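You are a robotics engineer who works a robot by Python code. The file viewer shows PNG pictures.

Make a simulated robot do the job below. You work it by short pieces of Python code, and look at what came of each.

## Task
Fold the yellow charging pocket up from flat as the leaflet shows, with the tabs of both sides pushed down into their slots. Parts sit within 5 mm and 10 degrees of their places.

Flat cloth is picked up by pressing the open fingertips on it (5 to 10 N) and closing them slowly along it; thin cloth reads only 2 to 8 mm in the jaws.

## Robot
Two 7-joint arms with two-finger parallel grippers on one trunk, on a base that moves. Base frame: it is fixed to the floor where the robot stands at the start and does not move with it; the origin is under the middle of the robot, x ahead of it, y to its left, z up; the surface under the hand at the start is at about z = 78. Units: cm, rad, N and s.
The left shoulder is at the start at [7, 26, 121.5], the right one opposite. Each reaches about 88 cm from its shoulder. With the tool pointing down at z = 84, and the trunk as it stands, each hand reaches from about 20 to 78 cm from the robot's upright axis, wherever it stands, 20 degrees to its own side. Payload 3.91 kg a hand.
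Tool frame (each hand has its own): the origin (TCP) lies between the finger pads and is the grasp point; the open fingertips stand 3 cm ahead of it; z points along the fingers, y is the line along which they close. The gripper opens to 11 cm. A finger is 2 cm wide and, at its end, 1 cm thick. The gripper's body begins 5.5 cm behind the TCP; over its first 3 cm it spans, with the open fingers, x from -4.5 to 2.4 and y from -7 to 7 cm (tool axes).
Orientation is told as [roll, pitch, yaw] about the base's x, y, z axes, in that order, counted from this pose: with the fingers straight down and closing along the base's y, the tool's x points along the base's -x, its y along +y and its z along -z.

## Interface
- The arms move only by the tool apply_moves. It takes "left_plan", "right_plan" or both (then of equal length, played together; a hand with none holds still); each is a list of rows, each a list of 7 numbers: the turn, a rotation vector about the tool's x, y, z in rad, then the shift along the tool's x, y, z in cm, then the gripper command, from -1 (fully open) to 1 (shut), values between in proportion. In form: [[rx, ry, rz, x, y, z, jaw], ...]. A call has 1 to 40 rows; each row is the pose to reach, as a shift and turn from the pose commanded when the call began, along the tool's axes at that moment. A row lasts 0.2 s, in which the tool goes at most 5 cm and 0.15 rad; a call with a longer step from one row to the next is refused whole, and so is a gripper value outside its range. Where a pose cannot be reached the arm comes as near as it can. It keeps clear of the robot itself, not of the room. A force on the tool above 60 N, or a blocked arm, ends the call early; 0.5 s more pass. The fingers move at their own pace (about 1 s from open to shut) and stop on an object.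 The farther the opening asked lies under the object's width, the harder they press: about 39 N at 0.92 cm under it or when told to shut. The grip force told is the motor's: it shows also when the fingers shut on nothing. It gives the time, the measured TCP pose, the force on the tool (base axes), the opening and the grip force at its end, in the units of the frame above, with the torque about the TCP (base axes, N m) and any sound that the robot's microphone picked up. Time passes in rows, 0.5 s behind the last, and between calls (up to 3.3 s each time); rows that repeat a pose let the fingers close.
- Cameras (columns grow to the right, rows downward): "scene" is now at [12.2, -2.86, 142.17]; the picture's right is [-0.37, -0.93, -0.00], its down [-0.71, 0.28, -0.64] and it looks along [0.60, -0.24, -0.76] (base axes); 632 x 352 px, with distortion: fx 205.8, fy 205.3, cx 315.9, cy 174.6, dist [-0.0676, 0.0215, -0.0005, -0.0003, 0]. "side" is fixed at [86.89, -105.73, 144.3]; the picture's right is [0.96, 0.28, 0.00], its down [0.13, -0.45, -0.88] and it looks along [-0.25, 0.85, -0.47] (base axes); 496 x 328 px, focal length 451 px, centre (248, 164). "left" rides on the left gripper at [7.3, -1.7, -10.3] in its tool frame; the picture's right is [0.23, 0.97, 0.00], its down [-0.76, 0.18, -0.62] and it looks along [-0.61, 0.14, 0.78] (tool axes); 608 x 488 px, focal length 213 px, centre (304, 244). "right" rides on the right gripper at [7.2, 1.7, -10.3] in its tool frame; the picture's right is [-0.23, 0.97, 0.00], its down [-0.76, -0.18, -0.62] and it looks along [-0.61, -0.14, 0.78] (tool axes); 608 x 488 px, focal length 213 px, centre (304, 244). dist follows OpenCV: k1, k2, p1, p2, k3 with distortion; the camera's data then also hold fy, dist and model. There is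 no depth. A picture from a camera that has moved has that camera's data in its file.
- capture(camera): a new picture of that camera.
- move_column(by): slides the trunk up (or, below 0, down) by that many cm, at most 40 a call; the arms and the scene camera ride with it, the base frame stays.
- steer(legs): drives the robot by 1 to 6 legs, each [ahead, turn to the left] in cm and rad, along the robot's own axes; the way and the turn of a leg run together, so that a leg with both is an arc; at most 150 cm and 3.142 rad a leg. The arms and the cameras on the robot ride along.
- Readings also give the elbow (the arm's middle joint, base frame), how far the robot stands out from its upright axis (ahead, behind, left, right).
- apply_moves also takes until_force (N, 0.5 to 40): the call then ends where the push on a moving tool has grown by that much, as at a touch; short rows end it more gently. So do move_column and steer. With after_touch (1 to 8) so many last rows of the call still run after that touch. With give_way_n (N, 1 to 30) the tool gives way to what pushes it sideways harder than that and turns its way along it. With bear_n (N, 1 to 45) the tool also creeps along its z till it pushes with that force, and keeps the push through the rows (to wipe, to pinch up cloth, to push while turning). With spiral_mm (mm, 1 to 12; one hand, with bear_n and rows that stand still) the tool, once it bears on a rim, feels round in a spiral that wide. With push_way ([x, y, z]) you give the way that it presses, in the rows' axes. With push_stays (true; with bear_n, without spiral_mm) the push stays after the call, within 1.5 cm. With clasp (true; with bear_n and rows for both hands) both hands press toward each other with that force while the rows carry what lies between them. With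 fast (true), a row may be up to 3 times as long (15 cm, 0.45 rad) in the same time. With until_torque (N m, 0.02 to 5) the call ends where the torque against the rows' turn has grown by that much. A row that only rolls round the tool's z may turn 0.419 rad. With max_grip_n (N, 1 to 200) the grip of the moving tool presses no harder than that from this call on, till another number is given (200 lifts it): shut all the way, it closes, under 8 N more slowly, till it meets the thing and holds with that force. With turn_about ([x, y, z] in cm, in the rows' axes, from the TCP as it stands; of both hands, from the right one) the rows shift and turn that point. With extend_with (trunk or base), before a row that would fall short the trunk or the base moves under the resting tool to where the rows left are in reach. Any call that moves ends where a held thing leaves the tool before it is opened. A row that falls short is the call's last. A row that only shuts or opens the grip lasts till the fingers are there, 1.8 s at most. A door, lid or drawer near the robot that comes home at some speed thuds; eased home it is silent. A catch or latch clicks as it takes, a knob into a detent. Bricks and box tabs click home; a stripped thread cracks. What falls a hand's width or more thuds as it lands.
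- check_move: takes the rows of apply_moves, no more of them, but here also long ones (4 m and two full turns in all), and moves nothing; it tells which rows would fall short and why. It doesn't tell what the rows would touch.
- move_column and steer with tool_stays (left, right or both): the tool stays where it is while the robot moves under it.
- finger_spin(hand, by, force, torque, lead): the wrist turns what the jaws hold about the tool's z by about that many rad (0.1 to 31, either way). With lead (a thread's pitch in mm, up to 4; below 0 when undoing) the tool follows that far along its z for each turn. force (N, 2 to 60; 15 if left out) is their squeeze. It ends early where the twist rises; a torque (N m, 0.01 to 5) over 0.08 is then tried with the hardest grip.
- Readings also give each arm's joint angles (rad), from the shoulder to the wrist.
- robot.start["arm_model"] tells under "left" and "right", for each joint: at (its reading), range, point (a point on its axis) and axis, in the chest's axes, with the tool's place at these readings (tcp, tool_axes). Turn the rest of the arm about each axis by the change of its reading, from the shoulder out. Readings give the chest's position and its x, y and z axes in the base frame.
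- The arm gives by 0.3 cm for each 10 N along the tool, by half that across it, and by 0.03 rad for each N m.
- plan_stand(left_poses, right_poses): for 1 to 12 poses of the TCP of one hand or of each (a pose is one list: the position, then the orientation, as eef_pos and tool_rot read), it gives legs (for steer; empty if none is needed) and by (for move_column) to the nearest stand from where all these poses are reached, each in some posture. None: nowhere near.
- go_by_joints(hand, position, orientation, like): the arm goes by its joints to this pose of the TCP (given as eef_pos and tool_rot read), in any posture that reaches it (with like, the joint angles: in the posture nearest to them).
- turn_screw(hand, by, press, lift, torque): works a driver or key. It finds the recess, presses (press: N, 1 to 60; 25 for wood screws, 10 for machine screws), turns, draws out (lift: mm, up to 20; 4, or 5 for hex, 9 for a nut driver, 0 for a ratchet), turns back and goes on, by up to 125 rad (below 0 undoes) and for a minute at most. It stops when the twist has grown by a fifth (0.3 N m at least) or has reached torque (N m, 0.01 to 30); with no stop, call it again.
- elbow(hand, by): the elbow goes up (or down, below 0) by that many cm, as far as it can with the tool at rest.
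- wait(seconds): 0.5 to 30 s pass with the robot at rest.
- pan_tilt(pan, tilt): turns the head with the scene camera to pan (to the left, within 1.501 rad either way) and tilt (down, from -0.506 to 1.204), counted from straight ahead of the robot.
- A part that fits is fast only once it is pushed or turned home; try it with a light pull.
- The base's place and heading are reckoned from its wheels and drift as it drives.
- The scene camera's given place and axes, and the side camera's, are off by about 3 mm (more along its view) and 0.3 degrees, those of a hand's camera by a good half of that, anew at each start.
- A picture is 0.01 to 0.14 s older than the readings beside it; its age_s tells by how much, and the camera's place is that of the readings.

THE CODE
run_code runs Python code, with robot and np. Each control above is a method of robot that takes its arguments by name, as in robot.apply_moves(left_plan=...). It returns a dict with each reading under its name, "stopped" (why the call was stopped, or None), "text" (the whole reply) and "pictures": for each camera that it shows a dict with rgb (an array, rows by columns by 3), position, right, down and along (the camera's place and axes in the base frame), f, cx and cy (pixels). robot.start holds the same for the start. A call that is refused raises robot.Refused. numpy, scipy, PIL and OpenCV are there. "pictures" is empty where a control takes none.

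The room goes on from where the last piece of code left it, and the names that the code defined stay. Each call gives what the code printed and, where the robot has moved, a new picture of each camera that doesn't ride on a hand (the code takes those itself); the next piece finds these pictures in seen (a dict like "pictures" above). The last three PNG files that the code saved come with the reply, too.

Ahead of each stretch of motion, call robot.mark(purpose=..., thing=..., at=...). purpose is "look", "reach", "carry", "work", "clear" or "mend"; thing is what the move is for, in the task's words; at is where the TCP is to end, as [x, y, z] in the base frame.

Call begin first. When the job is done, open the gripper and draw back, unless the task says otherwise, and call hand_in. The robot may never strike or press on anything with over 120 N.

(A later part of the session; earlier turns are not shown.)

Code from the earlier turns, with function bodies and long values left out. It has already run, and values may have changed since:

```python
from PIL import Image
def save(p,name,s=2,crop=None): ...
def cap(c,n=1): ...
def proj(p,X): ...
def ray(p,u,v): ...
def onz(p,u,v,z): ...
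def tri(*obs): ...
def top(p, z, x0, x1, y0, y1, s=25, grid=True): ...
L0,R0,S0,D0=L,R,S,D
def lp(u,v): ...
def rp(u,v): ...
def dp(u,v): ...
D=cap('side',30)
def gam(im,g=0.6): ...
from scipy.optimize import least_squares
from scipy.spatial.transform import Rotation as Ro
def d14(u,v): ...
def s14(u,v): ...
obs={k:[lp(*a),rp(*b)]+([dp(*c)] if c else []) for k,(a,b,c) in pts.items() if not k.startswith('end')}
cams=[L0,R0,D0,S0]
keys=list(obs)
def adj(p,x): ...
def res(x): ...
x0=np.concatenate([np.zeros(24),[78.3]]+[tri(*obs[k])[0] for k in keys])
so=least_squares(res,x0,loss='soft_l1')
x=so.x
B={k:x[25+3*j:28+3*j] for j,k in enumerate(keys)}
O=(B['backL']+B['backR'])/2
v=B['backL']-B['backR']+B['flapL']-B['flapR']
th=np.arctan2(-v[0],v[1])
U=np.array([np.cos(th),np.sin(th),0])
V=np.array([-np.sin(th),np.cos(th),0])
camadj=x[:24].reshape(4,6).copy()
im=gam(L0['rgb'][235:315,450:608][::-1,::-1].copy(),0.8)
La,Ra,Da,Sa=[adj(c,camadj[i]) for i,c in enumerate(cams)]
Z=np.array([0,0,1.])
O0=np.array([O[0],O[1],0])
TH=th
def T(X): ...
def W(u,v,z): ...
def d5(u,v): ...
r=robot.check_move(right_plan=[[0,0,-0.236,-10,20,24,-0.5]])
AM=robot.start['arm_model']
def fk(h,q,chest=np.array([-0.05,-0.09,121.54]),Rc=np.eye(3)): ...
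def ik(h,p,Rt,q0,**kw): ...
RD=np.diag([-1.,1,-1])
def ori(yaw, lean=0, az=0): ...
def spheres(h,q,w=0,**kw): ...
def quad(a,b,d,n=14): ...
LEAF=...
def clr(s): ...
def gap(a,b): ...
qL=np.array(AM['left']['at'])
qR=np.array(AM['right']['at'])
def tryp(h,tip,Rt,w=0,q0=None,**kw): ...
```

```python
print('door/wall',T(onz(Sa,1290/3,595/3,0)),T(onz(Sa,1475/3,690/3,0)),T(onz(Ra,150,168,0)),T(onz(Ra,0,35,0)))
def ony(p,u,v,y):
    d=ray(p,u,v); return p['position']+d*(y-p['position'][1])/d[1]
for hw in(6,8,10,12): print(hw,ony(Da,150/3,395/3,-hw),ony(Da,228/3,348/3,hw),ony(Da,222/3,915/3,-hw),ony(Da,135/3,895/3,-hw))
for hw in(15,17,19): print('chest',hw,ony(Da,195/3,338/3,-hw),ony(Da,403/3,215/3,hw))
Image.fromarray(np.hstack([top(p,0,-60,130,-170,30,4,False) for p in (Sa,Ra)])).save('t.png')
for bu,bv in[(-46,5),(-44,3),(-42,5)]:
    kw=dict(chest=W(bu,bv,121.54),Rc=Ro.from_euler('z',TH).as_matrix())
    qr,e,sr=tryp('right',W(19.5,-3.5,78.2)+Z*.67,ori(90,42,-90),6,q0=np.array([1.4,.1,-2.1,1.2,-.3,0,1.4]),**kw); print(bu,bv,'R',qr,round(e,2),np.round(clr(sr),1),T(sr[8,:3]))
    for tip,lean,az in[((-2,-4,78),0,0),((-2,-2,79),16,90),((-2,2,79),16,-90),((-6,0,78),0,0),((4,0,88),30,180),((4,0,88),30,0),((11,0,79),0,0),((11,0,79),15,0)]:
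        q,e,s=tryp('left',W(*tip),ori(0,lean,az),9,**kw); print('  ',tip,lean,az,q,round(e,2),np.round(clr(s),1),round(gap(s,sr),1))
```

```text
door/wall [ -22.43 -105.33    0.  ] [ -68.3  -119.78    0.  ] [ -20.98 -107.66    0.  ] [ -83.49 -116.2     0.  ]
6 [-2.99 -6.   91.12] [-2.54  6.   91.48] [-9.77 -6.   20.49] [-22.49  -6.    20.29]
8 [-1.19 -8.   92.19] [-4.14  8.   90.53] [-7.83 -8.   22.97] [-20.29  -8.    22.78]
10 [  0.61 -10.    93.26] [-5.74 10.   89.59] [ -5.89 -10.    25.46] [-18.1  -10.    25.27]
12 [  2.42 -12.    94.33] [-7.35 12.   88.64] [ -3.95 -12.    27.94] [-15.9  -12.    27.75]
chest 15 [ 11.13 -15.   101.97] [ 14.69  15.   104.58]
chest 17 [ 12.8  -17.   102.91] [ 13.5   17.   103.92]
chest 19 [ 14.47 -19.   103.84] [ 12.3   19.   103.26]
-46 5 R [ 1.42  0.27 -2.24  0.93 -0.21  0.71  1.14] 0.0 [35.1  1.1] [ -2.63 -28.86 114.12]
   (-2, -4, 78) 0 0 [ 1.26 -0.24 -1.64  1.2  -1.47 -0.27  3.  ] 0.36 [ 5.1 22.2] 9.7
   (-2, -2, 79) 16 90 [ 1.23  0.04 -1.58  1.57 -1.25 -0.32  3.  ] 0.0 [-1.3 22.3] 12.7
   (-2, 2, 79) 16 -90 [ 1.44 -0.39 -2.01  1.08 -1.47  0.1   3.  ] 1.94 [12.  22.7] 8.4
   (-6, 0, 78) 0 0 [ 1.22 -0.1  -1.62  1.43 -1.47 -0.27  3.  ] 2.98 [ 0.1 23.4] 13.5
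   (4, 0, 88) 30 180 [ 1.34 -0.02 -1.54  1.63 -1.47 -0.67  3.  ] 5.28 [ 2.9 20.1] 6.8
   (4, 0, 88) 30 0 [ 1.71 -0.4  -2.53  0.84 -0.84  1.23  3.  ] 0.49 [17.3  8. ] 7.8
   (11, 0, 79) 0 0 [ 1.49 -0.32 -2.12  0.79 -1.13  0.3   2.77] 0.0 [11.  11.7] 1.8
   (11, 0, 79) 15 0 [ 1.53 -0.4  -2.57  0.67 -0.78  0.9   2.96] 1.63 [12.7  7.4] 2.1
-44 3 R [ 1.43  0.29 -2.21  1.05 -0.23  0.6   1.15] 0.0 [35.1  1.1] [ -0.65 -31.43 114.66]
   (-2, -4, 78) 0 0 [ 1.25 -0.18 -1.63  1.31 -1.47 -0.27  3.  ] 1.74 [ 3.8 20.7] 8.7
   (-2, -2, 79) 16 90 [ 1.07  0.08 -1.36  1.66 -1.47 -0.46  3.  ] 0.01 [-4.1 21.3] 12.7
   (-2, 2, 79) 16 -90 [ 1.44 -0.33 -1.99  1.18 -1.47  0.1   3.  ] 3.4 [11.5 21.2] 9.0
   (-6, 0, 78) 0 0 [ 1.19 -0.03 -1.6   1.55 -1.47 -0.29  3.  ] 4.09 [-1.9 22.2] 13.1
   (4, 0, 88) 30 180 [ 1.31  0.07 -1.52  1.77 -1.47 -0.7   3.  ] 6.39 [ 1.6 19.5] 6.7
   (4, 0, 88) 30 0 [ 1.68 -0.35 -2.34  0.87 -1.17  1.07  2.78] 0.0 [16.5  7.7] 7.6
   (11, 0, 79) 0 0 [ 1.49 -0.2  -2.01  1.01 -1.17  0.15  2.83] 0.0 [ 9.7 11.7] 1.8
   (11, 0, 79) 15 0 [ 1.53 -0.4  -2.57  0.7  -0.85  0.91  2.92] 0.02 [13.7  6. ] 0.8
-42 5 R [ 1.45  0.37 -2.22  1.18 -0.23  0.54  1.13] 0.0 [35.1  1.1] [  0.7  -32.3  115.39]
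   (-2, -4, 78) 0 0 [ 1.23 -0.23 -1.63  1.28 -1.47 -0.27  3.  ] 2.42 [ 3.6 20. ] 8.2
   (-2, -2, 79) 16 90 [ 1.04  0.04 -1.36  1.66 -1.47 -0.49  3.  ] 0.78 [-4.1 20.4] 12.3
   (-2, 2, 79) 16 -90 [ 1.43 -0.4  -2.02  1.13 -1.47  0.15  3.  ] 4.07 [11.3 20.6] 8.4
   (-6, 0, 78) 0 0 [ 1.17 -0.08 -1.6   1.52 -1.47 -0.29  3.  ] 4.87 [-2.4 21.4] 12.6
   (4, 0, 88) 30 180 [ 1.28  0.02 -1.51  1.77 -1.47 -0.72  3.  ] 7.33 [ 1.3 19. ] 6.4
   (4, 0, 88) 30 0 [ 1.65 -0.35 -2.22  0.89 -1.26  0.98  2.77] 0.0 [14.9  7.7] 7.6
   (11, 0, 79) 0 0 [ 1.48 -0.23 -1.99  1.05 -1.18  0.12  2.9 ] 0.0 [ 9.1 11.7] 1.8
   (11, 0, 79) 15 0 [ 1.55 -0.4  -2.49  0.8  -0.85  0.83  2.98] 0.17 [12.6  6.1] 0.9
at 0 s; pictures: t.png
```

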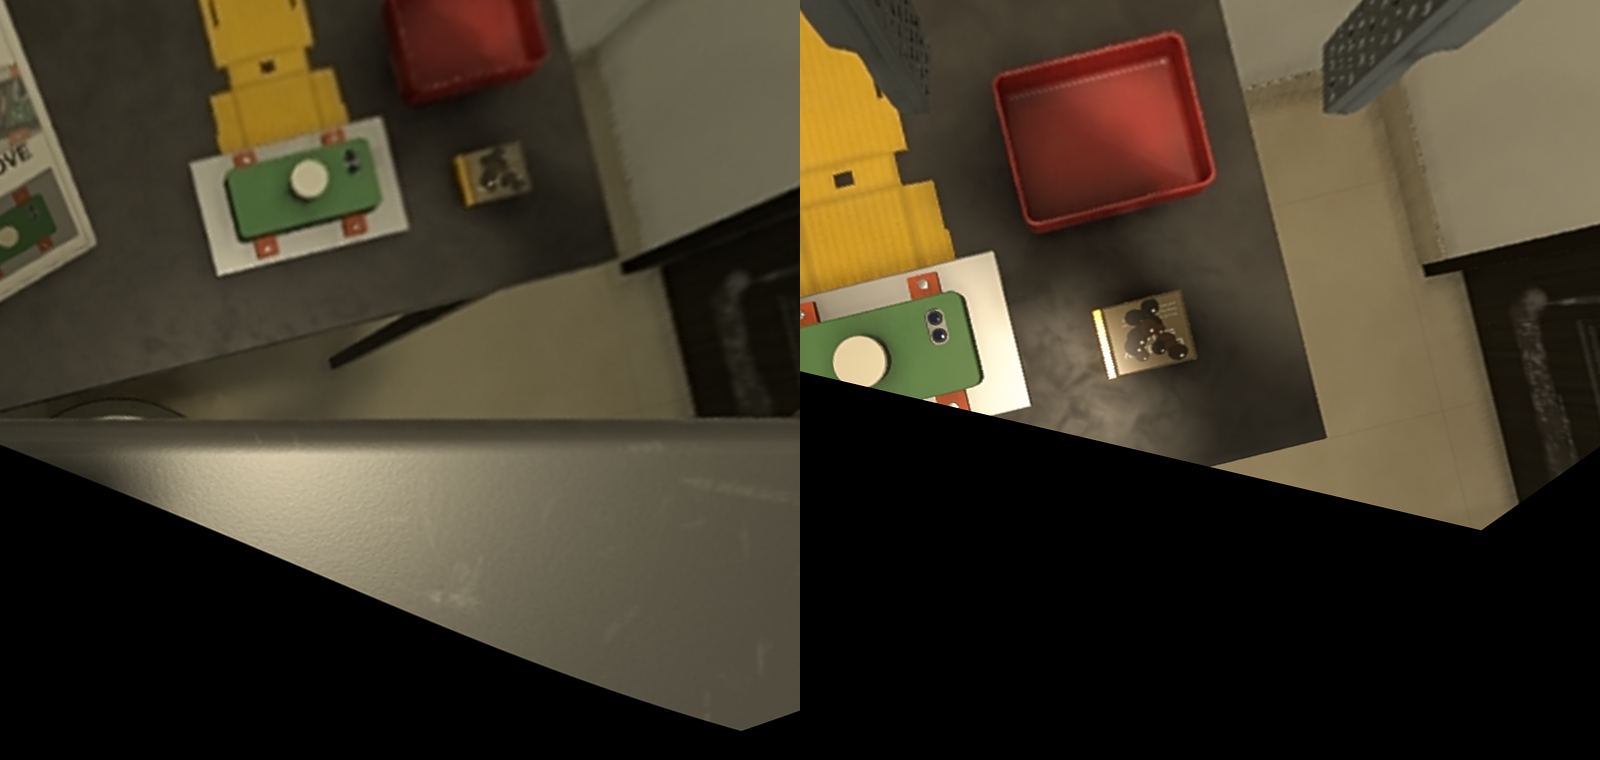

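```python
def ik2(h,p,Rt,q0,it=40,**kw):
    lo,hi=np.array(AM[h]['range']).T; q=q0.copy()
    for i in range(it):
        a,b,ps,ax=fk(h,q,**kw); e=np.concatenate([p-a,20*Ro.from_matrix(Rt@b.T).as_rotvec()])
        if np.linalg.norm(e)<0.01: break
        J=np.vstack([np.cross(ax,a-ps).T,20*ax.T]); n=np.linalg.norm(e)
        if n>10: e=e*10/n
        for k in range(3):
            dq=J.T@np.linalg.solve(J@J.T+2*np.eye(6),e); bad=((q<=lo+.006)&(dq<0))|((q>=hi-.006)&(dq>0))
            if not bad.any(): break
            J[:,bad]=0
        q=np.clip(q+dq,lo+.005,hi-.005)
    return q,np.linalg.norm(e)
import itertools,time
out=[];t0=time.time()
for (phi,pu,pv),(bu,bv,bh),dz in itertools.product([(-30,5.5,0),(-45,6,-1),(-60,7,-2),(-90,9.5,-3)],[(-41,22,-35),(-42,14,-25),(-42,14,-10),(-44,5,-15),(-44,5,0),(-41,5,-10)],(0,6,12)):
    kw=dict(chest=W(bu,bv,121.54+dz),Rc=Ro.from_euler('z',TH+np.radians(bh)).as_matrix())
    c,s_=np.cos(np.radians(phi)),np.sin(np.radians(phi))
    PW=lambda a,b,z:W(pu+a*c-b*s_,pv+a*s_+b*c,z)
    Rt=ori(phi+90,35,phi-90); qr,er=ik2('right',PW(15.5,-3.5,78.8)-3*Rt[:,2],Rt,qR,**kw); sr=spheres('right',qr,6,**kw)
    es=[];cs=[];gs=[];q=qL;qs=[]
    for tip,lean,az in[((-6,-4,78),0,0),((-6,-2,79),16,90),((-6,4,78),0,0),((-6,2,79),16,-90),((-10,0,78),20,180),((0,0,88),40,180),((0,0,88),30,0),((7,0,79),0,0),((7,0,79),15,0)]:
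        Rt=ori(phi,lean,az+phi); q,e=ik2('left',PW(*tip)-3*Rt[:,2],Rt,q,**kw); s=spheres('left',q,9,**kw); es.append(e);cs.append(min(clr(s)));gs.append(gap(s,sr));qs.append(q)
    qs=np.array(qs)
    print(phi,(bu,bv,bh),dz,'R %.1f j4 %.2f j7 %.2f'%(er,qr[3],qr[6]),'L err',np.round(es,0),'clr %.1f gap %.1f'%(min(cs),min(gs)),'j2 %.2f j4 %.2f j7 %.2f'%(qs[:,1].min(),qs[:,3].min(),qs[:,6].max()))
print(time.time()-t0)
```

```text
. 0. 0. 0. 0. 1.] clr 3.7 gap 0.1 j2 -0.28 j4 0.50 j7 3.00
-30 (-42, 14, -10) 0 R 0.0 j4 1.37 j7 1.25 L err [0. 0. 0. 0. 2. 2. 3. 1. 4.] clr -1.4 gap 2.1 j2 -0.40 j4 0.85 j7 3.00
-30 (-42, 14, -10) 6 R 0.0 j4 1.22 j7 1.20 L err [0. 0. 0. 0. 0. 0. 4. 2. 5.] clr 1.8 gap 2.5 j2 -0.40 j4 0.74 j7 3.00
-30 (-42, 14, -10) 12 R 0.0 j4 1.01 j7 1.16 L err [0. 0. 0. 0. 0. 0. 4. 3. 6.] clr 6.0 gap 3.2 j2 -0.40 j4 0.61 j7 2.89
-30 (-44, 5, -15) 0 R 0.0 j4 1.18 j7 1.34 L err [0. 0. 0. 1. 2. 2. 0. 0. 0.] clr -1.7 gap -0.4 j2 -0.21 j4 0.68 j7 3.00
-30 (-44, 5, -15) 6 R 0.0 j4 1.01 j7 1.27 L err [0. 0. 0. 0. 0. 0. 0. 0. 0.] clr 2.3 gap -0.4 j2 -0.34 j4 0.37 j7 3.00
-30 (-44, 5, -15) 12 R 0.0 j4 0.75 j7 1.22 L err [0. 0. 0. 0. 0. 0. 0. 2. 2.] clr 5.5 gap -0.3 j2 -0.36 j4 0.04 j7 2.84
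-30 (-44, 5, 0) 0 R 0.0 j4 1.52 j7 1.40 L err [0. 0. 0. 0. 0. 0. 4. 2. 5.] clr 4.4 gap 2.4 j2 -0.40 j4 0.89 j7 2.97
-30 (-44, 5, 0) 6 R 0.0 j4 1.38 j7 1.33 L err [0. 0. 0. 0. 0. 0. 5. 2. 5.] clr 5.2 gap 2.7 j2 -0.40 j4 0.79 j7 2.79
-30 (-44, 5, 0) 12 R 0.0 j4 1.19 j7 1.29 L err [0. 0. 0. 0. 0. 0. 5. 3. 6.] clr 6.5 gap 3.4 j2 -0.40 j4 0.66 j7 2.62
-30 (-41, 5, -10) 0 R 0.0 j4 1.45 j7 1.37 L err [0. 0. 0. 1. 2. 2. 0. 0. 0.] clr -1.7 gap -0.4 j2 -0.32 j4 0.69 j7 3.00
-30 (-41, 5, -10) 6 R 0.0 j4 1.30 j7 1.31 L err [0. 0. 0. 0. 0. 1. 0. 0. 0.] clr -0.7 gap -0.4 j2 -0.40 j4 0.59 j7 3.00
-30 (-41, 5, -10) 12 R 0.0 j4 1.11 j7 1.25 L err [0. 0. 0. 0. 0. 0. 0. 0. 1.] clr 4.8 gap 0.3 j2 -0.40 j4 0.46 j7 2.85
-45 (-41, 22, -35) 0 R 0.0 j4 0.88 j7 1.23 L err [0. 0. 0. 0. 2. 2. 0. 0. 0.] clr 2.4 gap -0.4 j2 -0.33 j4 0.41 j7 3.00
-45 (-41, 22, -35) 6 R 0.0 j4 0.64 j7 1.18 L err [0. 0. 0. 0. 0. 0. 0. 0. 1.] clr 4.7 gap 0.0 j2 -0.32 j4 0.33 j7 3.00
-45 (-41, 22, -35) 12 R 0.5 j4 0.12 j7 1.56 L err [0. 0. 0. 0. 0. 0. 1. 0. 8.] clr 8.4 gap 0.4 j2 -0.27 j4 0.55 j7 2.86
-45 (-42, 14, -25) 0 R 0.0 j4 1.26 j7 1.39 L err [0. 0. 0. 0. 1. 1. 0. 0. 0.] clr 1.8 gap -0.4 j2 -0.37 j4 0.41 j7 3.00
-45 (-42, 14, -25) 6 R 0.0 j4 1.10 j7 1.33 L err [0. 0. 0. 0. 0. 0. 0. 0. 1.] clr 7.3 gap -0.2 j2 -0.36 j4 0.45 j7 2.89
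-45 (-42, 14, -25) 12 R 0.0 j4 0.87 j7 1.28 L err [0. 0. 0. 0. 0. 0. 1. 0. 4.] clr 7.1 gap 0.6 j2 -0.39 j4 0.27 j7 2.77
-45 (-42, 14, -10) 0 R 0.0 j4 1.59 j7 1.44 L err [0. 0. 0. 0. 0. 0. 6. 3. 6.] clr 4.5 gap 3.5 j2 -0.40 j4 0.92 j7 2.81
-45 (-42, 14, -10) 6 R 0.0 j4 1.45 j7 1.38 L err [0. 0. 0. 0. 0. 0. 6. 3. 7.] clr 4.9 gap 3.8 j2 -0.40 j4 0.82 j7 2.64
-45 (-42, 14, -10) 12 R 0.0 j4 1.26 j7 1.33 L err [0. 0. 0. 0. 0. 0. 7. 4. 8.] clr 5.4 gap 4.4 j2 -0.40 j4 0.75 j7 2.55
-45 (-44, 5, -15) 0 R 0.0 j4 1.45 j7 1.55 L err [0. 0. 0. 0. 0. 0. 0. 0. 0.] clr 3.8 gap -0.4 j2 -0.39 j4 0.45 j7 2.81
-45 (-44, 5, -15) 6 R 0.0 j4 1.30 j7 1.48 L err [0. 0. 0. 0. 0. 0. 0. 0. 1.] clr 3.9 gap -0.2 j2 -0.40 j4 0.43 j7 2.72
-45 (-44, 5, -15) 12 R 0.0 j4 1.11 j7 1.42 L err [0. 0. 0. 0. 0. 0. 1. 0. 3.] clr 4.3 gap 0.8 j2 -0.40 j4 0.04 j7 2.60
-45 (-44, 5, 0) 0 R 0.0 j4 1.73 j7 1.60 L err [0. 0. 0. 0. 0. 0. 5. 1. 6.] clr 2.7 gap 1.6 j2 -0.40 j4 0.63 j7 2.55
-45 (-44, 5, 0) 6 R 0.0 j4 1.59 j7 1.51 L err [ 0.  0.  0.  0.  0.  0.  6.  1. 10.] clr 2.5 gap 1.3 j2 -0.40 j4 0.23 j7 2.47
-45 (-44, 5, 0) 12 R 0.0 j4 1.42 j7 1.46 L err [0. 0. 0. 0. 0. 0. 7. 4. 8.] clr 4.4 gap 4.4 j2 -0.40 j4 0.81 j7 2.39
-45 (-41, 5, -10) 0 R 0.0 j4 1.67 j7 1.58 L err [0. 0. 0. 0. 0. 0. 0. 0. 1.] clr 4.3 gap -0.1 j2 -0.40 j4 0.76 j7 2.84
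-45 (-41, 5, -10) 6 R 0.0 j4 1.53 j7 1.49 L err [0. 0. 0. 0. 0. 0. 1. 0. 1.] clr 4.1 gap 0.4 j2 -0.40 j4 0.70 j7 2.75
-45 (-41, 5, -10) 12 R 0.0 j4 1.36 j7 1.42 L err [0. 0. 0. 0. 0. 0. 2. 0. 3.] clr 4.4 gap 0.8 j2 -0.40 j4 0.63 j7 2.62
-60 (-41, 22, -35) 0 R 0.0 j4 1.18 j7 1.46 L err [0. 0. 0. 0. 0. 0. 1. 0. 1.] clr 6.1 gap -0.2 j2 -0.34 j4 0.62 j7 2.77
-60 (-41, 22, -35) 6 R 0.0 j4 1.01 j7 1.40 L err [0. 0. 0. 0. 0. 0. 2. 1. 4.] clr 6.4 gap 0.1 j2 -0.40 j4 0.04 j7 2.68
-60 (-41, 22, -35) 12 R 0.0 j4 0.75 j7 1.35 L err [0. 0. 0. 0. 0. 0. 4. 0. 7.] clr 7.3 gap 0.8 j2 -0.28 j4 0.66 j7 2.58
-60 (-42, 14, -25) 0 R 0.0 j4 1.48 j7 1.61 L err [0. 0. 0. 0. 0. 0. 0. 0. 1.] clr 6.2 gap -0.2 j2 -0.40 j4 0.62 j7 2.68
-60 (-42, 14, -25) 6 R 0.0 j4 1.34 j7 1.54 L err [0. 0. 0. 0. 0. 0. 1. 0. 2.] clr 6.2 gap 0.1 j2 -0.40 j4 0.50 j7 2.59
-60 (-42, 14, -25) 12 R 0.0 j4 1.15 j7 1.48 L err [0. 0. 0. 0. 0. 0. 2. 0. 7.] clr 6.0 gap 0.7 j2 -0.40 j4 0.59 j7 2.48
-60 (-42, 14, -10) 0 R 0.0 j4 1.76 j7 1.65 L err [0. 0. 0. 0. 0. 0. 8. 4. 8.] clr 3.7 gap 4.5 j2 -0.40 j4 0.97 j7 2.48
-60 (-42, 14, -10) 6 R 0.0 j4 1.63 j7 1.57 L err [0. 0. 0. 0. 0. 0. 8. 5. 9.] clr 4.1 gap 4.8 j2 -0.40 j4 0.92 j7 2.40
-60 (-42, 14, -10) 12 R 0.0 j4 1.45 j7 1.51 L err [ 0.  0.  0.  0.  0.  0.  9.  5. 10.] clr 4.5 gap 5.2 j2 -0.40 j4 0.79 j7 2.41
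-60 (-44, 5, -15) 0 R 0.0 j4 1.65 j7 1.80 L err [0. 0. 0. 0. 0. 0. 1. 0. 1.] clr 3.0 gap -0.2 j2 -0.40 j4 0.75 j7 2.49
-60 (-44, 5, -15) 6 R 0.0 j4 1.51 j7 1.69 L err [0. 0. 0. 0. 0. 0. 1. 0. 1.] clr 3.4 gap 0.1 j2 -0.40 j4 0.62 j7 2.40
-60 (-44, 5, -15) 12 R 0.0 j4 1.33 j7 1.62 L err [0. 0. 0. 0. 0. 0. 2. 0. 3.] clr 4.0 gap 0.6 j2 -0.40 j4 0.48 j7 2.29
-60 (-44, 5, 0) 0 R 0.0 j4 1.90 j7 1.83 L err [0. 0. 0. 0. 0. 0. 7. 2. 7.] clr 1.9 gap 1.9 j2 -0.40 j4 0.58 j7 2.25
-60 (-44, 5, 0) 6 R 0.0 j4 1.76 j7 1.71 L err [0. 0. 0. 0. 0. 0. 9. 5. 9.] clr 2.8 gap 5.0 j2 -0.40 j4 0.04 j7 2.17
-60 (-44, 5, 0) 12 R 0.0 j4 1.59 j7 1.64 L err [ 0.  0.  0.  0.  0.  0.  9.  5. 10.] clr 3.6 gap 5.1 j2 -0.40 j4 0.83 j7 2.24
-60 (-41, 5, -10) 0 R 0.0 j4 1.84 j7 1.82 L err [0. 0. 0. 0. 0. 0. 2. 0. 2.] clr 3.3 gap 0.2 j2 -0.40 j4 0.69 j7 2.52
-60 (-41, 5, -10) 6 R 0.0 j4 1.71 j7 1.69 L err [0. 0. 0. 0. 0. 0. 2. 0. 3.] clr 3.6 gap 0.8 j2 -0.40 j4 0.86 j7 2.43
-60 (-41, 5, -10) 12 R 0.0 j4 1.54 j7 1.60 L err [0. 0. 0. 0. 0. 0. 3. 0. 4.] clr 4.0 gap 0.8 j2 -0.40 j4 0.69 j7 2.32
-90 (-41, 22, -35) 0 R 0.0 j4 1.59 j7 2.00 L err [0. 0. 0. 0. 0. 0. 2. 0. 2.] clr 4.8 gap -0.2 j2 -0.40 j4 0.60 j7 2.11
-90 (-41, 22, -35) 6 R 0.0 j4 1.45 j7 1.90 L err [0. 0. 0. 0. 0. 0. 2. 0. 3.] clr 5.2 gap 0.1 j2 -0.40 j4 0.49 j7 2.03
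-90 (-41, 22, -35) 12 R 0.0 j4 1.27 j7 1.82 L err [0. 0. 0. 0. 0. 0. 3. 0. 4.] clr 6.1 gap 0.6 j2 -0.40 j4 0.35 j7 1.93
-90 (-42, 14, -25) 0 R 0.0 j4 1.80 j7 2.26 L err [0. 0. 0. 0. 0. 0. 4. 0. 1.] clr 7.1 gap -0.3 j2 -0.40 j4 0.68 j7 1.98
-90 (-42, 14, -25) 6 R 0.0 j4 1.66 j7 2.10 L err [0. 0. 0. 0. 0. 0. 2. 0. 2.] clr 7.1 gap 0.3 j2 -0.40 j4 0.74 j7 1.90
-90 (-42, 14, -25) 12 R 0.0 j4 1.50 j7 1.97 L err [0. 0. 0. 0. 0. 0. 3. 0. 3.] clr 7.1 gap 0.7 j2 -0.40 j4 0.53 j7 1.80
-90 (-42, 14, -10) 0 R 0.0 j4 2.03 j7 2.33 L err [ 0.  0.  0.  0.  0.  0. 10.  3.  7.] clr 3.6 gap 1.9 j2 -0.40 j4 0.04 j7 1.76
-90 (-42, 14, -10) 6 R 0.0 j4 1.89 j7 2.12 L err [ 0.  0.  0.  0.  0.  0.  5.  6. 10.] clr 4.7 gap 3.7 j2 -0.40 j4 0.51 j7 1.67
-90 (-42, 14, -10) 12 R 0.0 j4 1.72 j7 1.99 L err [ 0.  0.  0.  0.  0.  0.  8. 10. 10.] clr 6.1 gap 6.2 j2 -0.40 j4 0.23 j7 1.58
-90 (-44, 5, -15) 0 R 0.0 j4 1.89 j7 2.66 L err [0. 0. 0. 0. 0. 0. 1. 0. 1.] clr 7.1 gap -0.5 j2 -0.40 j4 0.61 j7 1.77
-90 (-44, 5, -15) 6 R 0.0 j4 1.75 j7 2.43 L err [0. 0. 0. 0. 0. 0. 1. 0. 2.] clr 7.1 gap -0.4 j2 -0.40 j4 0.57 j7 1.69
-90 (-44, 5, -15) 12 R 0.0 j4 1.59 j7 2.24 L err [0. 0. 0. 0. 0. 0. 2. 0. 3.] clr 7.1 gap 0.5 j2 -0.40 j4 0.63 j7 1.60
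-90 (-44, 5, 0) 0 R 0.0 j4 2.11 j7 2.88 L err [ 0.  0.  0.  0.  0.  0. 10.  3.  7.] clr 4.7 gap 1.5 j2 -0.40 j4 0.04 j7 1.55
-90 (-44, 5, 0) 6 R 0.0 j4 1.97 j7 2.54 L err [ 0.  0.  0.  0.  0.  0.  7.  7. 10.] clr 5.0 gap 1.3 j2 -0.40 j4 0.58 j7 1.48
-90 (-44, 5, 0) 12 R 0.0 j4 1.80 j7 2.29 L err [ 0.  1.  0.  0.  0.  0.  4.  4. 10.] clr 4.9 gap 0.0 j2 -0.40 j4 0.48 j7 1.41
-90 (-41, 5, -10) 0 R 0.0 j4 2.06 j7 2.84 L err [0. 0. 0. 0. 0. 0. 3. 0. 2.] clr 7.1 gap -0.2 j2 -0.40 j4 0.73 j7 1.80
-90 (-41, 5, -10) 6 R 0.0 j4 1.92 j7 2.51 L err [0. 0. 0. 0. 0. 0. 3. 0. 0.] clr 7.1 gap -0.4 j2 -0.40 j4 0.84 j7 1.72
-90 (-41, 5, -10) 12 R 0.0 j4 1.76 j7 2.25 L err [0. 0. 0. 0. 0. 0. 3. 0. 1.] clr 7.1 gap -0.5 j2 -0.40 j4 0.59 j7 1.62
3.9112064838409424
at 0 s; pictures: none, as the robot has not moved
```

```python
from scipy.optimize import differential_evolution
from scipy.spatial import cKDTree
KT=cKDTree(LEAF)
def clr(s): return (KT.query(s[:,:3])[0]-s[:,3]).min(), (28.2-T(s[:,:3])[:,0]-s[:,3]).min()
def ik3(h,p,Rt,q0,it=30,**kw):
    lo,hi=np.array(AM[h]['range']).T; lo=lo+[.1,.08,.1,.55,.03,.5,.12]; hi=hi-[.1,.1,.08,.1,.1,.5,.12]; q=np.clip(q0,lo,hi)
    for i in range(it):
        a,b,ps,ax=fk(h,q,**kw); e=np.concatenate([p-a,20*Ro.from_matrix(Rt@b.T).as_rotvec()]); n=np.linalg.norm(e)
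        if n<0.05: break
        J=np.vstack([np.cross(ax,a-ps).T,20*ax.T])
        if n>15: e=e*15/n
        for k in range(3):
            dq=J.T@np.linalg.solve(J@J.T+4*np.eye(6),e); bad=((q<=lo+.001)&(dq<0))|((q>=hi-.001)&(dq>0))
            if not bad.any(): break
            J[:,bad]=0
        q=np.clip(q+dq,lo,hi)
        if np.abs(dq).max()<2e-3: break
    return q,n
OUT=np.array([(-11.8,7.4),(-11.8,-7.4),(-3,7.2),(-3,-7.2),(19.3,5.7),(19.3,-5.7),(22.4,3.8),(22.4,-3.8),(5,-5.7),(10,-5.7),(15,-5.7),(-6,9),(-6,-9),(-11.8,0),(-11.8,4),(-11.8,-4)])
def score(x,wk,camtop,verbose=False):
    bu,bv,bh,dz,phi,pu,pv,hl,haz=x; hd='left' if wk=='right' else 'right'; Q={'left':qL,'right':qR}
    kw=dict(chest=W(bu,bv,121.54+dz),Rc=Ro.from_euler('z',TH+np.radians(bh)).as_matrix())
    c,s_=np.cos(np.radians(phi)),np.sin(np.radians(phi))
    PW=lambda a,b,z:W(pu+a*c-b*s_,pv+a*s_+b*c,z)
    o=np.array([T(PW(a,b,78)) for a,b in OUT]); pen=max(0,-8.5-o[:,0].min())+max(0,o[:,0].max()-27)+max(0,o[:,1].max()-26)+max(0,np.minimum(4-o[:,0],-12.5-o[:,1]).max())
    if pen>1: return 50+pen
    Rt=ori(phi+haz+(0 if camtop else 180),hl,phi+haz); a=np.radians(haz)
    qr,er=ik3(hd,PW(17+3*np.cos(a),3*np.sin(a),78.8)-3*Rt[:,2],Rt,Q[hd],**kw); sr=spheres(hd,qr,6,**kw)
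    es=[er];cs=[clr(sr)];gs=[];q=Q[wk];qs=[]
    for tip,lean,az in[((-6,-4,78),0,0),((-6,-2,79),16,90),((-6,4,78),0,0),((-6,2,79),16,-90),((-10,0,78),20,180),((0,0,88),30,180),((0,0,88),10,0),((7,0,79),5,0)]:
        Rt=ori(phi,lean,az+phi); q,e=ik3(wk,PW(*tip)-3*Rt[:,2],Rt,q,**kw); s=spheres(wk,q,9,**kw); es.append(e);cs.append(clr(s));gs.append(gap(s,sr));qs.append(q)
    cs=np.array(cs).min(0)
    if verbose: print(wk,camtop,x,'\n err',np.round(es,1),'clr',cs,'gap %.1f'%min(gs),pen,'\n',qr,'\n',np.min(qs,0),np.max(qs,0))
    return 5*pen+2*max(es)+max(0,7-cs[0])+max(0,3-cs[1])+max(0,3-min(gs))+0.01*abs(phi)+0.03*np.hypot(bu+53,bv-31)+0.03*abs(dz)
t0=time.time()
def opt(wk,ct,x0,n=350):
    lo=np.array([-54,-3,-40,-8,-100,-5,-12,15,-150]);hi=np.array([-41,32,25,15,100,15,12,55 if ct else 42,150]); rng=np.random.default_rng(0)
    x=np.array(x0,float);f=score(x,wk,ct);sg=np.array([2,4,6,3,10,1.5,2,6,15])
    for i in range(n):
        y=np.clip(x+sg*rng.normal(size=9)*(rng.random(9)<.5)*rng.choice([.3,1]),lo,hi);g=score(y,wk,ct)
        if g<f:x,f=y,g
    print('f',f);score(x,wk,ct,True)
opt('left',0,[-42,14,-25,6,-45,6,-1,35,-70]); print(time.time()-t0)
opt('right',0,[-48,20,-20,3,0,3.5,0,35,100]); opt('right',0,[-50,25,-20,3,80,1,0,30,60]); print(time.time()-t0)
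```

```text
f 1.309226266724058
left 0 [-42.15  13.22 -28.13   5.66 -46.75   6.11  -2.54  36.09 -76.56] 
 err [0. 0. 0. 0. 0. 0. 0. 0. 0.] clr [7.02 8.4 ] gap 3.2 0 
 [ 1.27  0.02 -2.1   0.64 -0.43  0.58  1.09] 
 [ 1.2  -0.06 -1.98  0.87 -1.44 -0.88  2.24] [ 1.51  0.4  -1.78  2.05 -1.04  0.14  2.87]
6.099627256393433
f 4.80464803765022
right 0 [-44.69  22.72 -19.61   4.44   0.48   3.41  -2.87  39.15 104.44] 
 err [0. 0. 0. 0. 0. 0. 0. 0. 0.] clr [6.84 2.82] gap -0.9 0 
 [ 1.3   0.16 -2.03  1.02 -0.32  0.03  1.55] 
 [ 1.36 -0.24 -2.31  0.58 -1.27 -0.74  2.21] [ 1.61  0.33 -1.97  1.97 -0.9   0.51  2.77]
f 1.6773572520050963
right 0 [-44.94  27.41 -12.69   0.72  57.27   4.95  -0.29  15.    58.13] 
 err [0. 0. 0. 0. 0. 0. 0. 0. 0.] clr [6.26 9.38] gap 3.0 0 
 [ 1.5   0.1  -2.03  1.33 -0.85 -0.06  1.92] 
 [ 1.49  0.   -2.19  1.15 -1.28 -0.36  1.26] [ 1.73  0.78 -1.96  1.83 -0.68  0.36  1.68]
16.539087295532227
at 0 s; pictures: none, as the robot has not moved
```

```python
def base_after(d,a):
    a=np.radians(a)+1e-9; p=T(np.array([d*np.sin(a)/a,d*(1-np.cos(a))/a,0])); return p[0],p[1],np.degrees(a-TH)
def worst(x):
    bu,bv,bh,dz,phi,pu,pv,hl,haz=x
    kw=dict(chest=W(bu,bv,121.54+dz),Rc=Ro.from_euler('z',TH+np.radians(bh)).as_matrix())
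    c,s_=np.cos(np.radians(phi)),np.sin(np.radians(phi)); PW=lambda a,b,z:W(pu+a*c-b*s_,pv+a*s_+b*c,z)
    Rt=ori(phi+haz+180,hl,phi+haz); a=np.radians(haz); r=[]
    for j3 in(-2.4,-2.1,-1.8,-1.5,-1.2):
        q0=qL.copy();q0[2]=j3;q0[0]=1.5+(-2-j3)*.8;q0[6]=1.9
        q,e=ik2('left',PW(17+3*np.cos(a),3*np.sin(a),78.8)-3*Rt[:,2],Rt,q0,**kw)
        if e<.1: r.append((round(q[4],2),round(clr(spheres('left',q,6,**kw))[0],1)))
    return r
for d,a,dz,phi,pu,pv,hl,haz in[(9,0,0,57,5,-.3,15,58),(12,-5,0,50,6,-2,20,70),(12,-8,0,45,6,-2,20,75),(13,-8,0,45,6,-3,25,80),(14,-8,0,35,6,-3,25,85),(13,-8,4,45,6,-3,25,80),(13,-10,0,50,6,-3,20,70)]:
    x_=np.array([*base_after(d,a),dz,phi,pu,pv,hl,haz]); score(x_,'right',0,True); print(np.array(worst(x_)).tolist())
```

```text
right 0 [-44.22  28.87 -13.54   0.    57.     5.    -0.3   15.    58.  ] 
 err [0. 0. 0. 0. 0. 0. 0. 0. 0.] clr [6.15 9.21] gap 3.0 0 
 [ 1.51  0.09 -2.02  1.34 -0.87 -0.06  1.95] 
 [ 1.51  0.03 -2.19  1.2  -1.28 -0.36  1.24] [ 1.75  0.79 -1.96  1.84 -0.69  0.36  1.66]
[[-0.81, 6.1], [-0.92, 6.1], [-1.04, 6.1], [-1.15, 4.4], [-1.24, 2.6]]
[[-0.76, 6.7], [-0.87, 5.9], [-0.99, 5.1], [-1.11, 4.3], [-1.22, 2.9]]
[[-0.75, 6.2], [-0.86, 5.4], [-0.99, 4.5], [-1.11, 3.8], [-1.22, 3.0]]
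[[-0.71, 6.1], [-0.82, 5.3], [-0.94, 4.4], [-1.06, 3.6], [-1.17, 2.3]]
[[-0.68, 5.2], [-0.79, 4.1], [-0.9, 3.1], [-1.01, 2.4], [-1.12, 1.7]]
[[-0.64, 6.3], [-0.74, 5.5], [-0.84, 4.8], [-0.95, 4.0], [-1.04, 3.4]]
[[-0.76, 6.2], [-0.88, 5.3], [-1.01, 4.3], [-1.15, 3.5], [-1.27, 2.9]]
at 0 s; pictures: none, as the robot has not moved
```

```python
ST=dict(robot.start)
def upd(r,quiet=False):
    ST.update({k:v for k,v in r.items() if k not in('pictures',)})
    if not quiet:
        print('t',r.get('time'),'stopped',r['stopped'],{k:v for k,v in r.items() if k not in robot.start})
        for h in('left','right'):
            p,Rm=pose(h); print(' ',h,'tip',T(p+3*Rm[:,2]),'rot',np.degrees(ST[h+'_tool_rot']),'F',ST[h+'_wrist_force'],'M',ST[h+'_wrist_torque'],'w',ST[h+'_width'],ST[h+'_grip_force'])
    return r
def pose(h): return np.array(ST[h+'_eef_pos'],float),Ro.from_euler('xyz',ST[h+'_tool_rot']).as_matrix()@RD
def jaw(w): return float(np.clip(1-2*w/11,-1,1))
def rows(P0,path):
    p0,R_=P0
    return [[*map(float,Ro.from_matrix(R_.T@Rm).as_rotvec()),*map(float,R_.T@(p-p0)),jaw(w)] for p,Rm,w in path]
def ease(t): return t*t*(3-2*t)
def bez(P0,ctrl,R1,w0,w1,n,rot_end=1.0):
    p0,R_=P0; C=np.array([p0]+list(ctrl)); rv=Ro.from_matrix(R1@R_.T).as_rotvec(); out=[]
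    for i in range(1,n+1):
        t=ease(i/n); c=C.copy()
        while len(c)>1: c=c[:-1]*(1-t)+c[1:]*t
        tr=ease(min(1,i/n/rot_end))
        out.append((c[0],Ro.from_rotvec(rv*tr).as_matrix()@R_,w1))
    return out
robot.mark(purpose='reach',thing='yellow charging pocket',at=list(map(float,W(2,0,81.2))))
r=upd(robot.steer(legs=[[10,0]])); print(r['text'])
Rt=ori(0); tgt=W(2,0,84)
path=bez(pose('right'),[tgt+[0,0,14],tgt],Rt,11,7,14,.85)
print(robot.check_move(right_plan=rows(pose('right'),path))['text'])
r=upd(robot.apply_moves(right_plan=rows(pose('right'),path)))
R1=cap('right',6); L1=cap('left',6); save(R1,'r.png',3); save(L1,'l.png',2)
```

```text
t 1.8 stopped None {}
  left tip [ 11.96  24.56 102.89] rot [0.06 0.17 0.17] F [-0.1, -0.1, 1.0] M [0.0, 0.02, -0.01] w 10.99 0.2
  right tip [ -2.22 -20.12 103.12] rot [ 0.   -0.06  0.23] F [0.4, -0.1, 1.0] M [0.01, -0.02, 0.02] w 11.0 0.0
time: 1.8
left_eef_pos: [64.64, 8.96, 105.89]
left_tool_rot: [0.001, 0.003, 0.003]
left_wrist_force: [-0.1, -0.1, 1.0]
left_wrist_torque: [0.0, 0.02, -0.01]
left_width: 10.99
left_grip_force: 0.2
left_joint angles: [1.908, 0.176, -1.766, 1.503, -1.461, 0.342, 2.883]
left_elbow: [52.38, 29.98, 133.8]
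right_eef_pos: [61.3, -37.8, 106.12]
right_tool_rot: [0.0, -0.001, 0.004]
right_wrist_force: [0.4, -0.1, 1.0]
right_wrist_torque: [0.01, -0.02, 0.02]
right_width: 11.0
right_grip_force: 0.0
right_joint angles: [2.08, 0.819, -2.004, 1.759, -1.461, 0.325, 2.454]
right_elbow: [42.06, -51.85, 134.03]
trunk travel left (down, up): [-72.5, 21.5]
robot x, y, heading: [9.94, -0.3, -0.001]
stands out: [59.5, 28.4, 36.4, 59.8]
chest position: [9.67, -0.02, 121.56]
chest axes: [[1.0, 0.0035, 0.0004], [-0.0035, 1.0, 0.0002], [-0.0004, -0.0002, 1.0]]
head pan, tilt: [-0.379, 0.869]
every row is in reach
t 5.0 stopped None {"right joints allow a turn about the tool's z of": [0.349, -5.76]}
  left tip [ 12.    24.53 102.84] rot [0.06 0.17 0.17] F [0.9, 0.3, -0.4] M [0.0, 0.02, 0.01] w 10.99 0.0
  right tip [ 1.97  0.12 81.03] rot [ 0.06  0.11 13.41] F [0.3, -0.2, -0.5] M [0.03, 0.0, 0.0] w 6.99 0.0
at 5 s; pictures: scene, side, r.png, l.png
```

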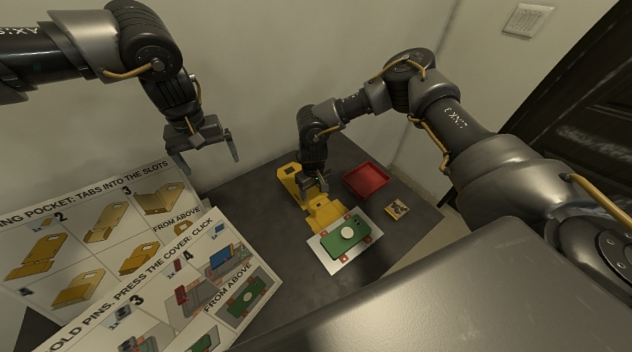

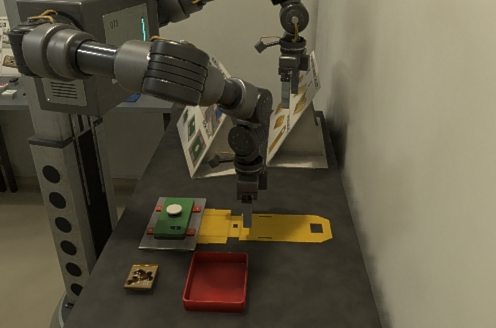

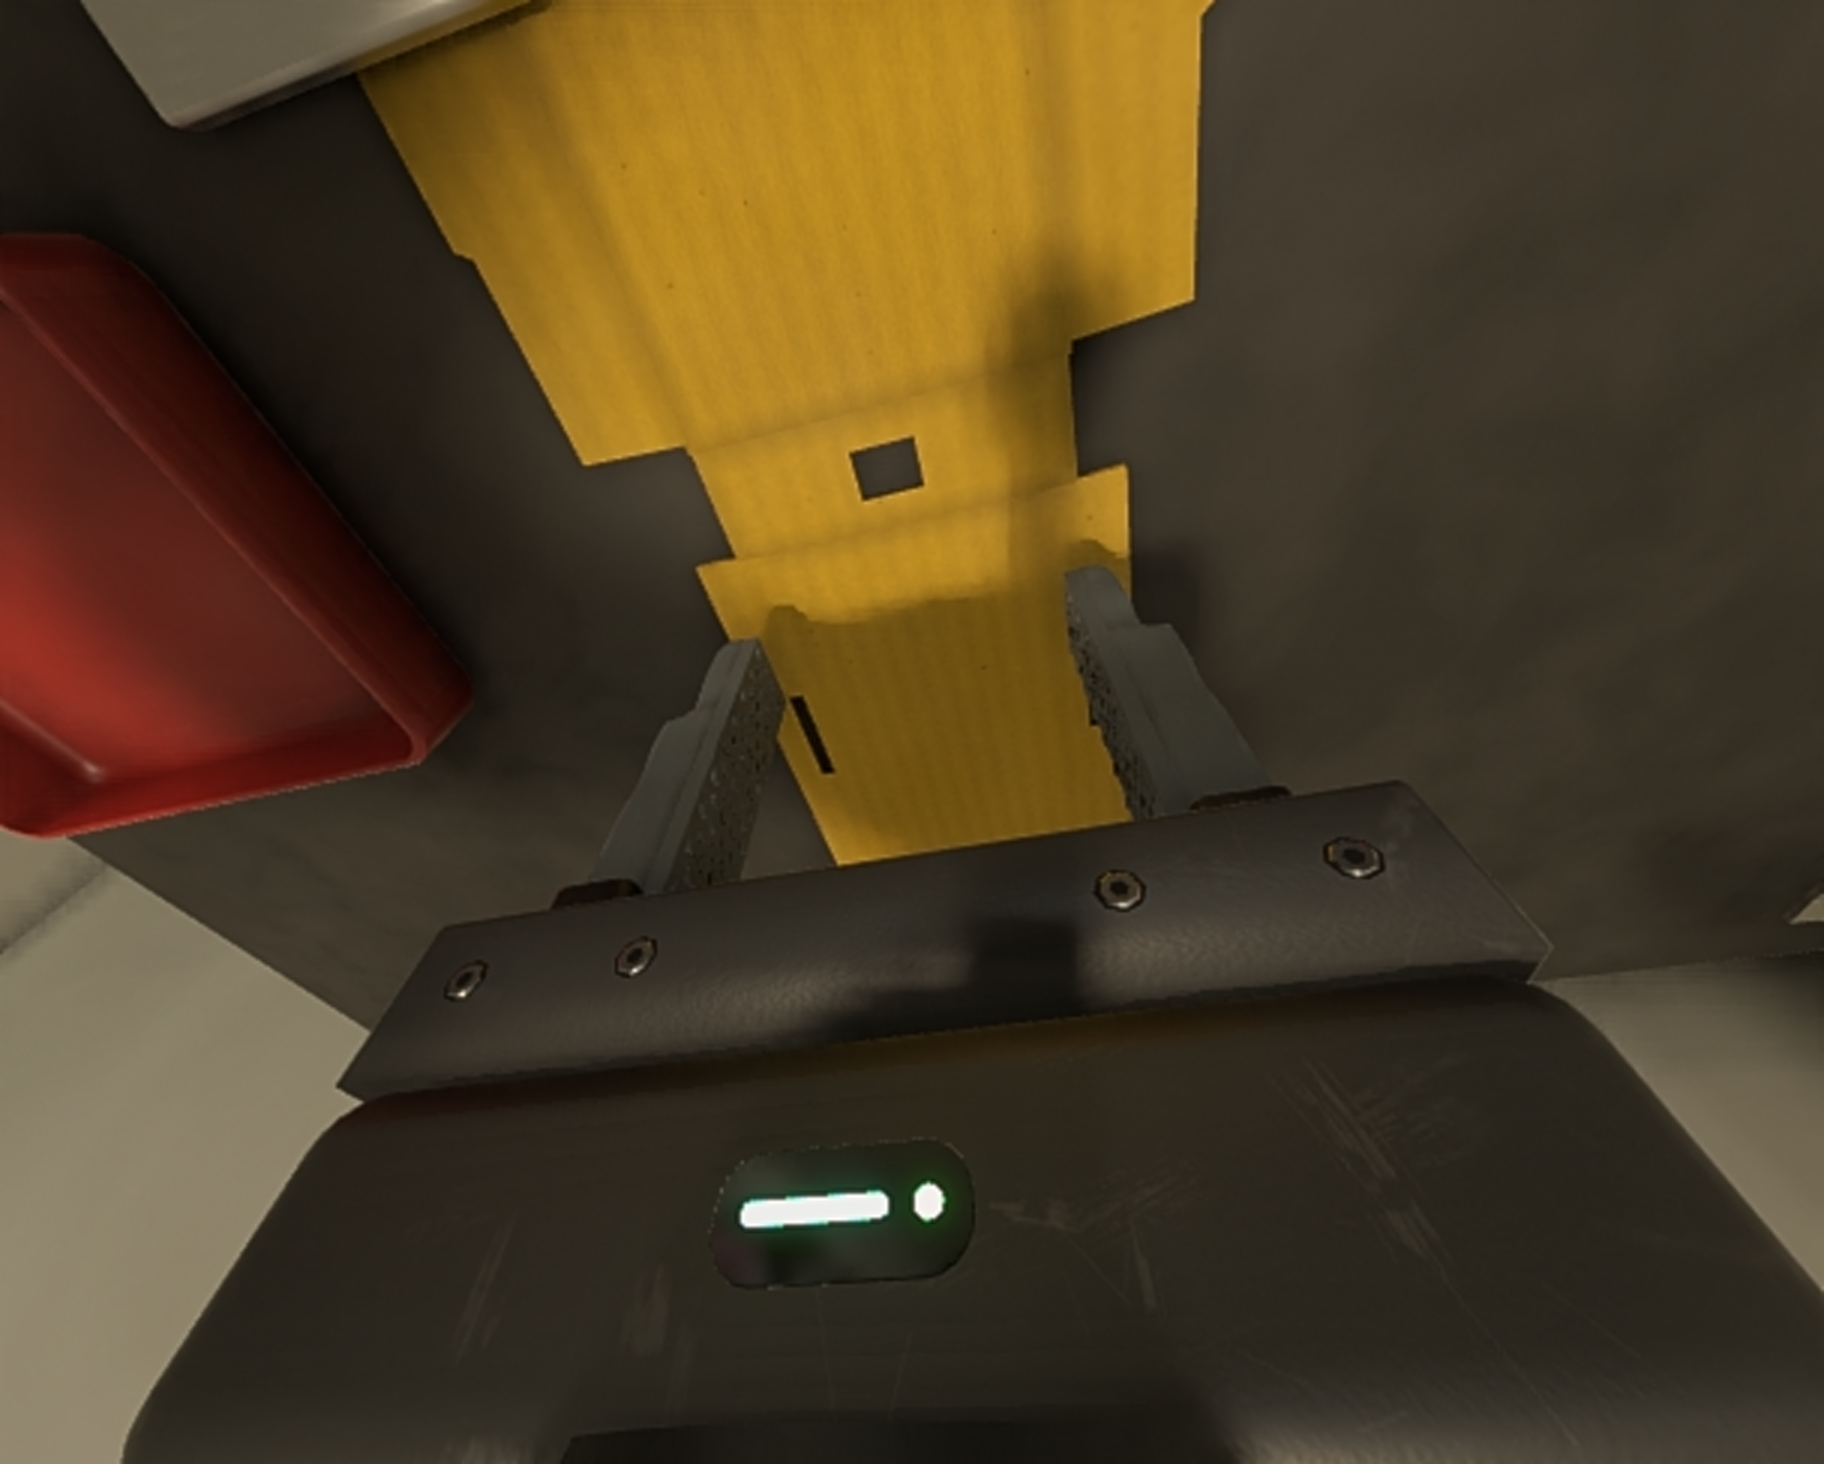

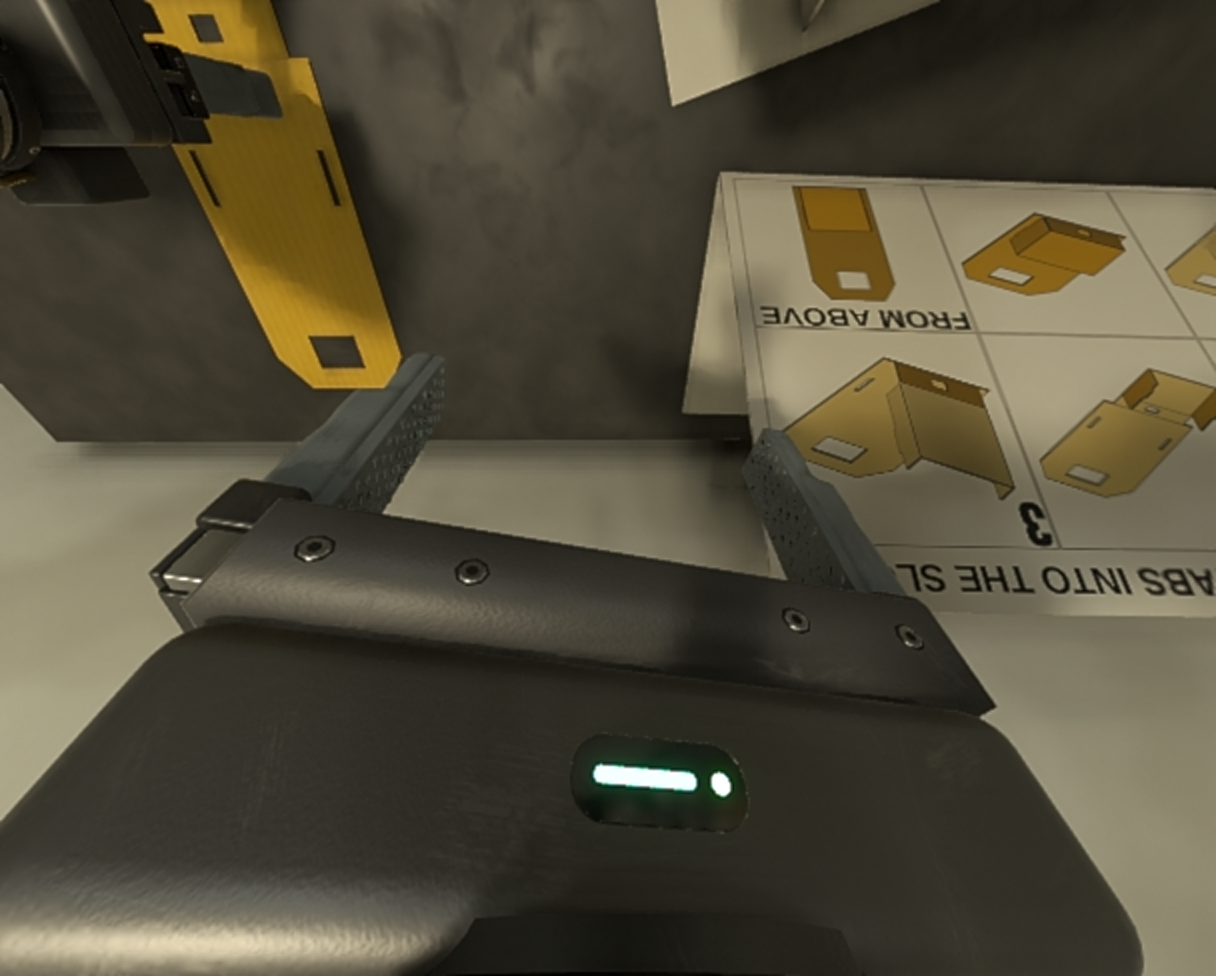

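```python
R1=cap('right',20)
save(gam(R1['rgb']),'r.png',9,(30,0,200,70)); save(gam(R1['rgb']),'r2.png',9,(215,100,395,270))
Image.fromarray(np.hstack([top(p,78.1,44,72,-32,-8,35) for p in (R1,L1)])).save('t.png')
```

```text
at 5 s; pictures: r.png, r2.png, t.png
```

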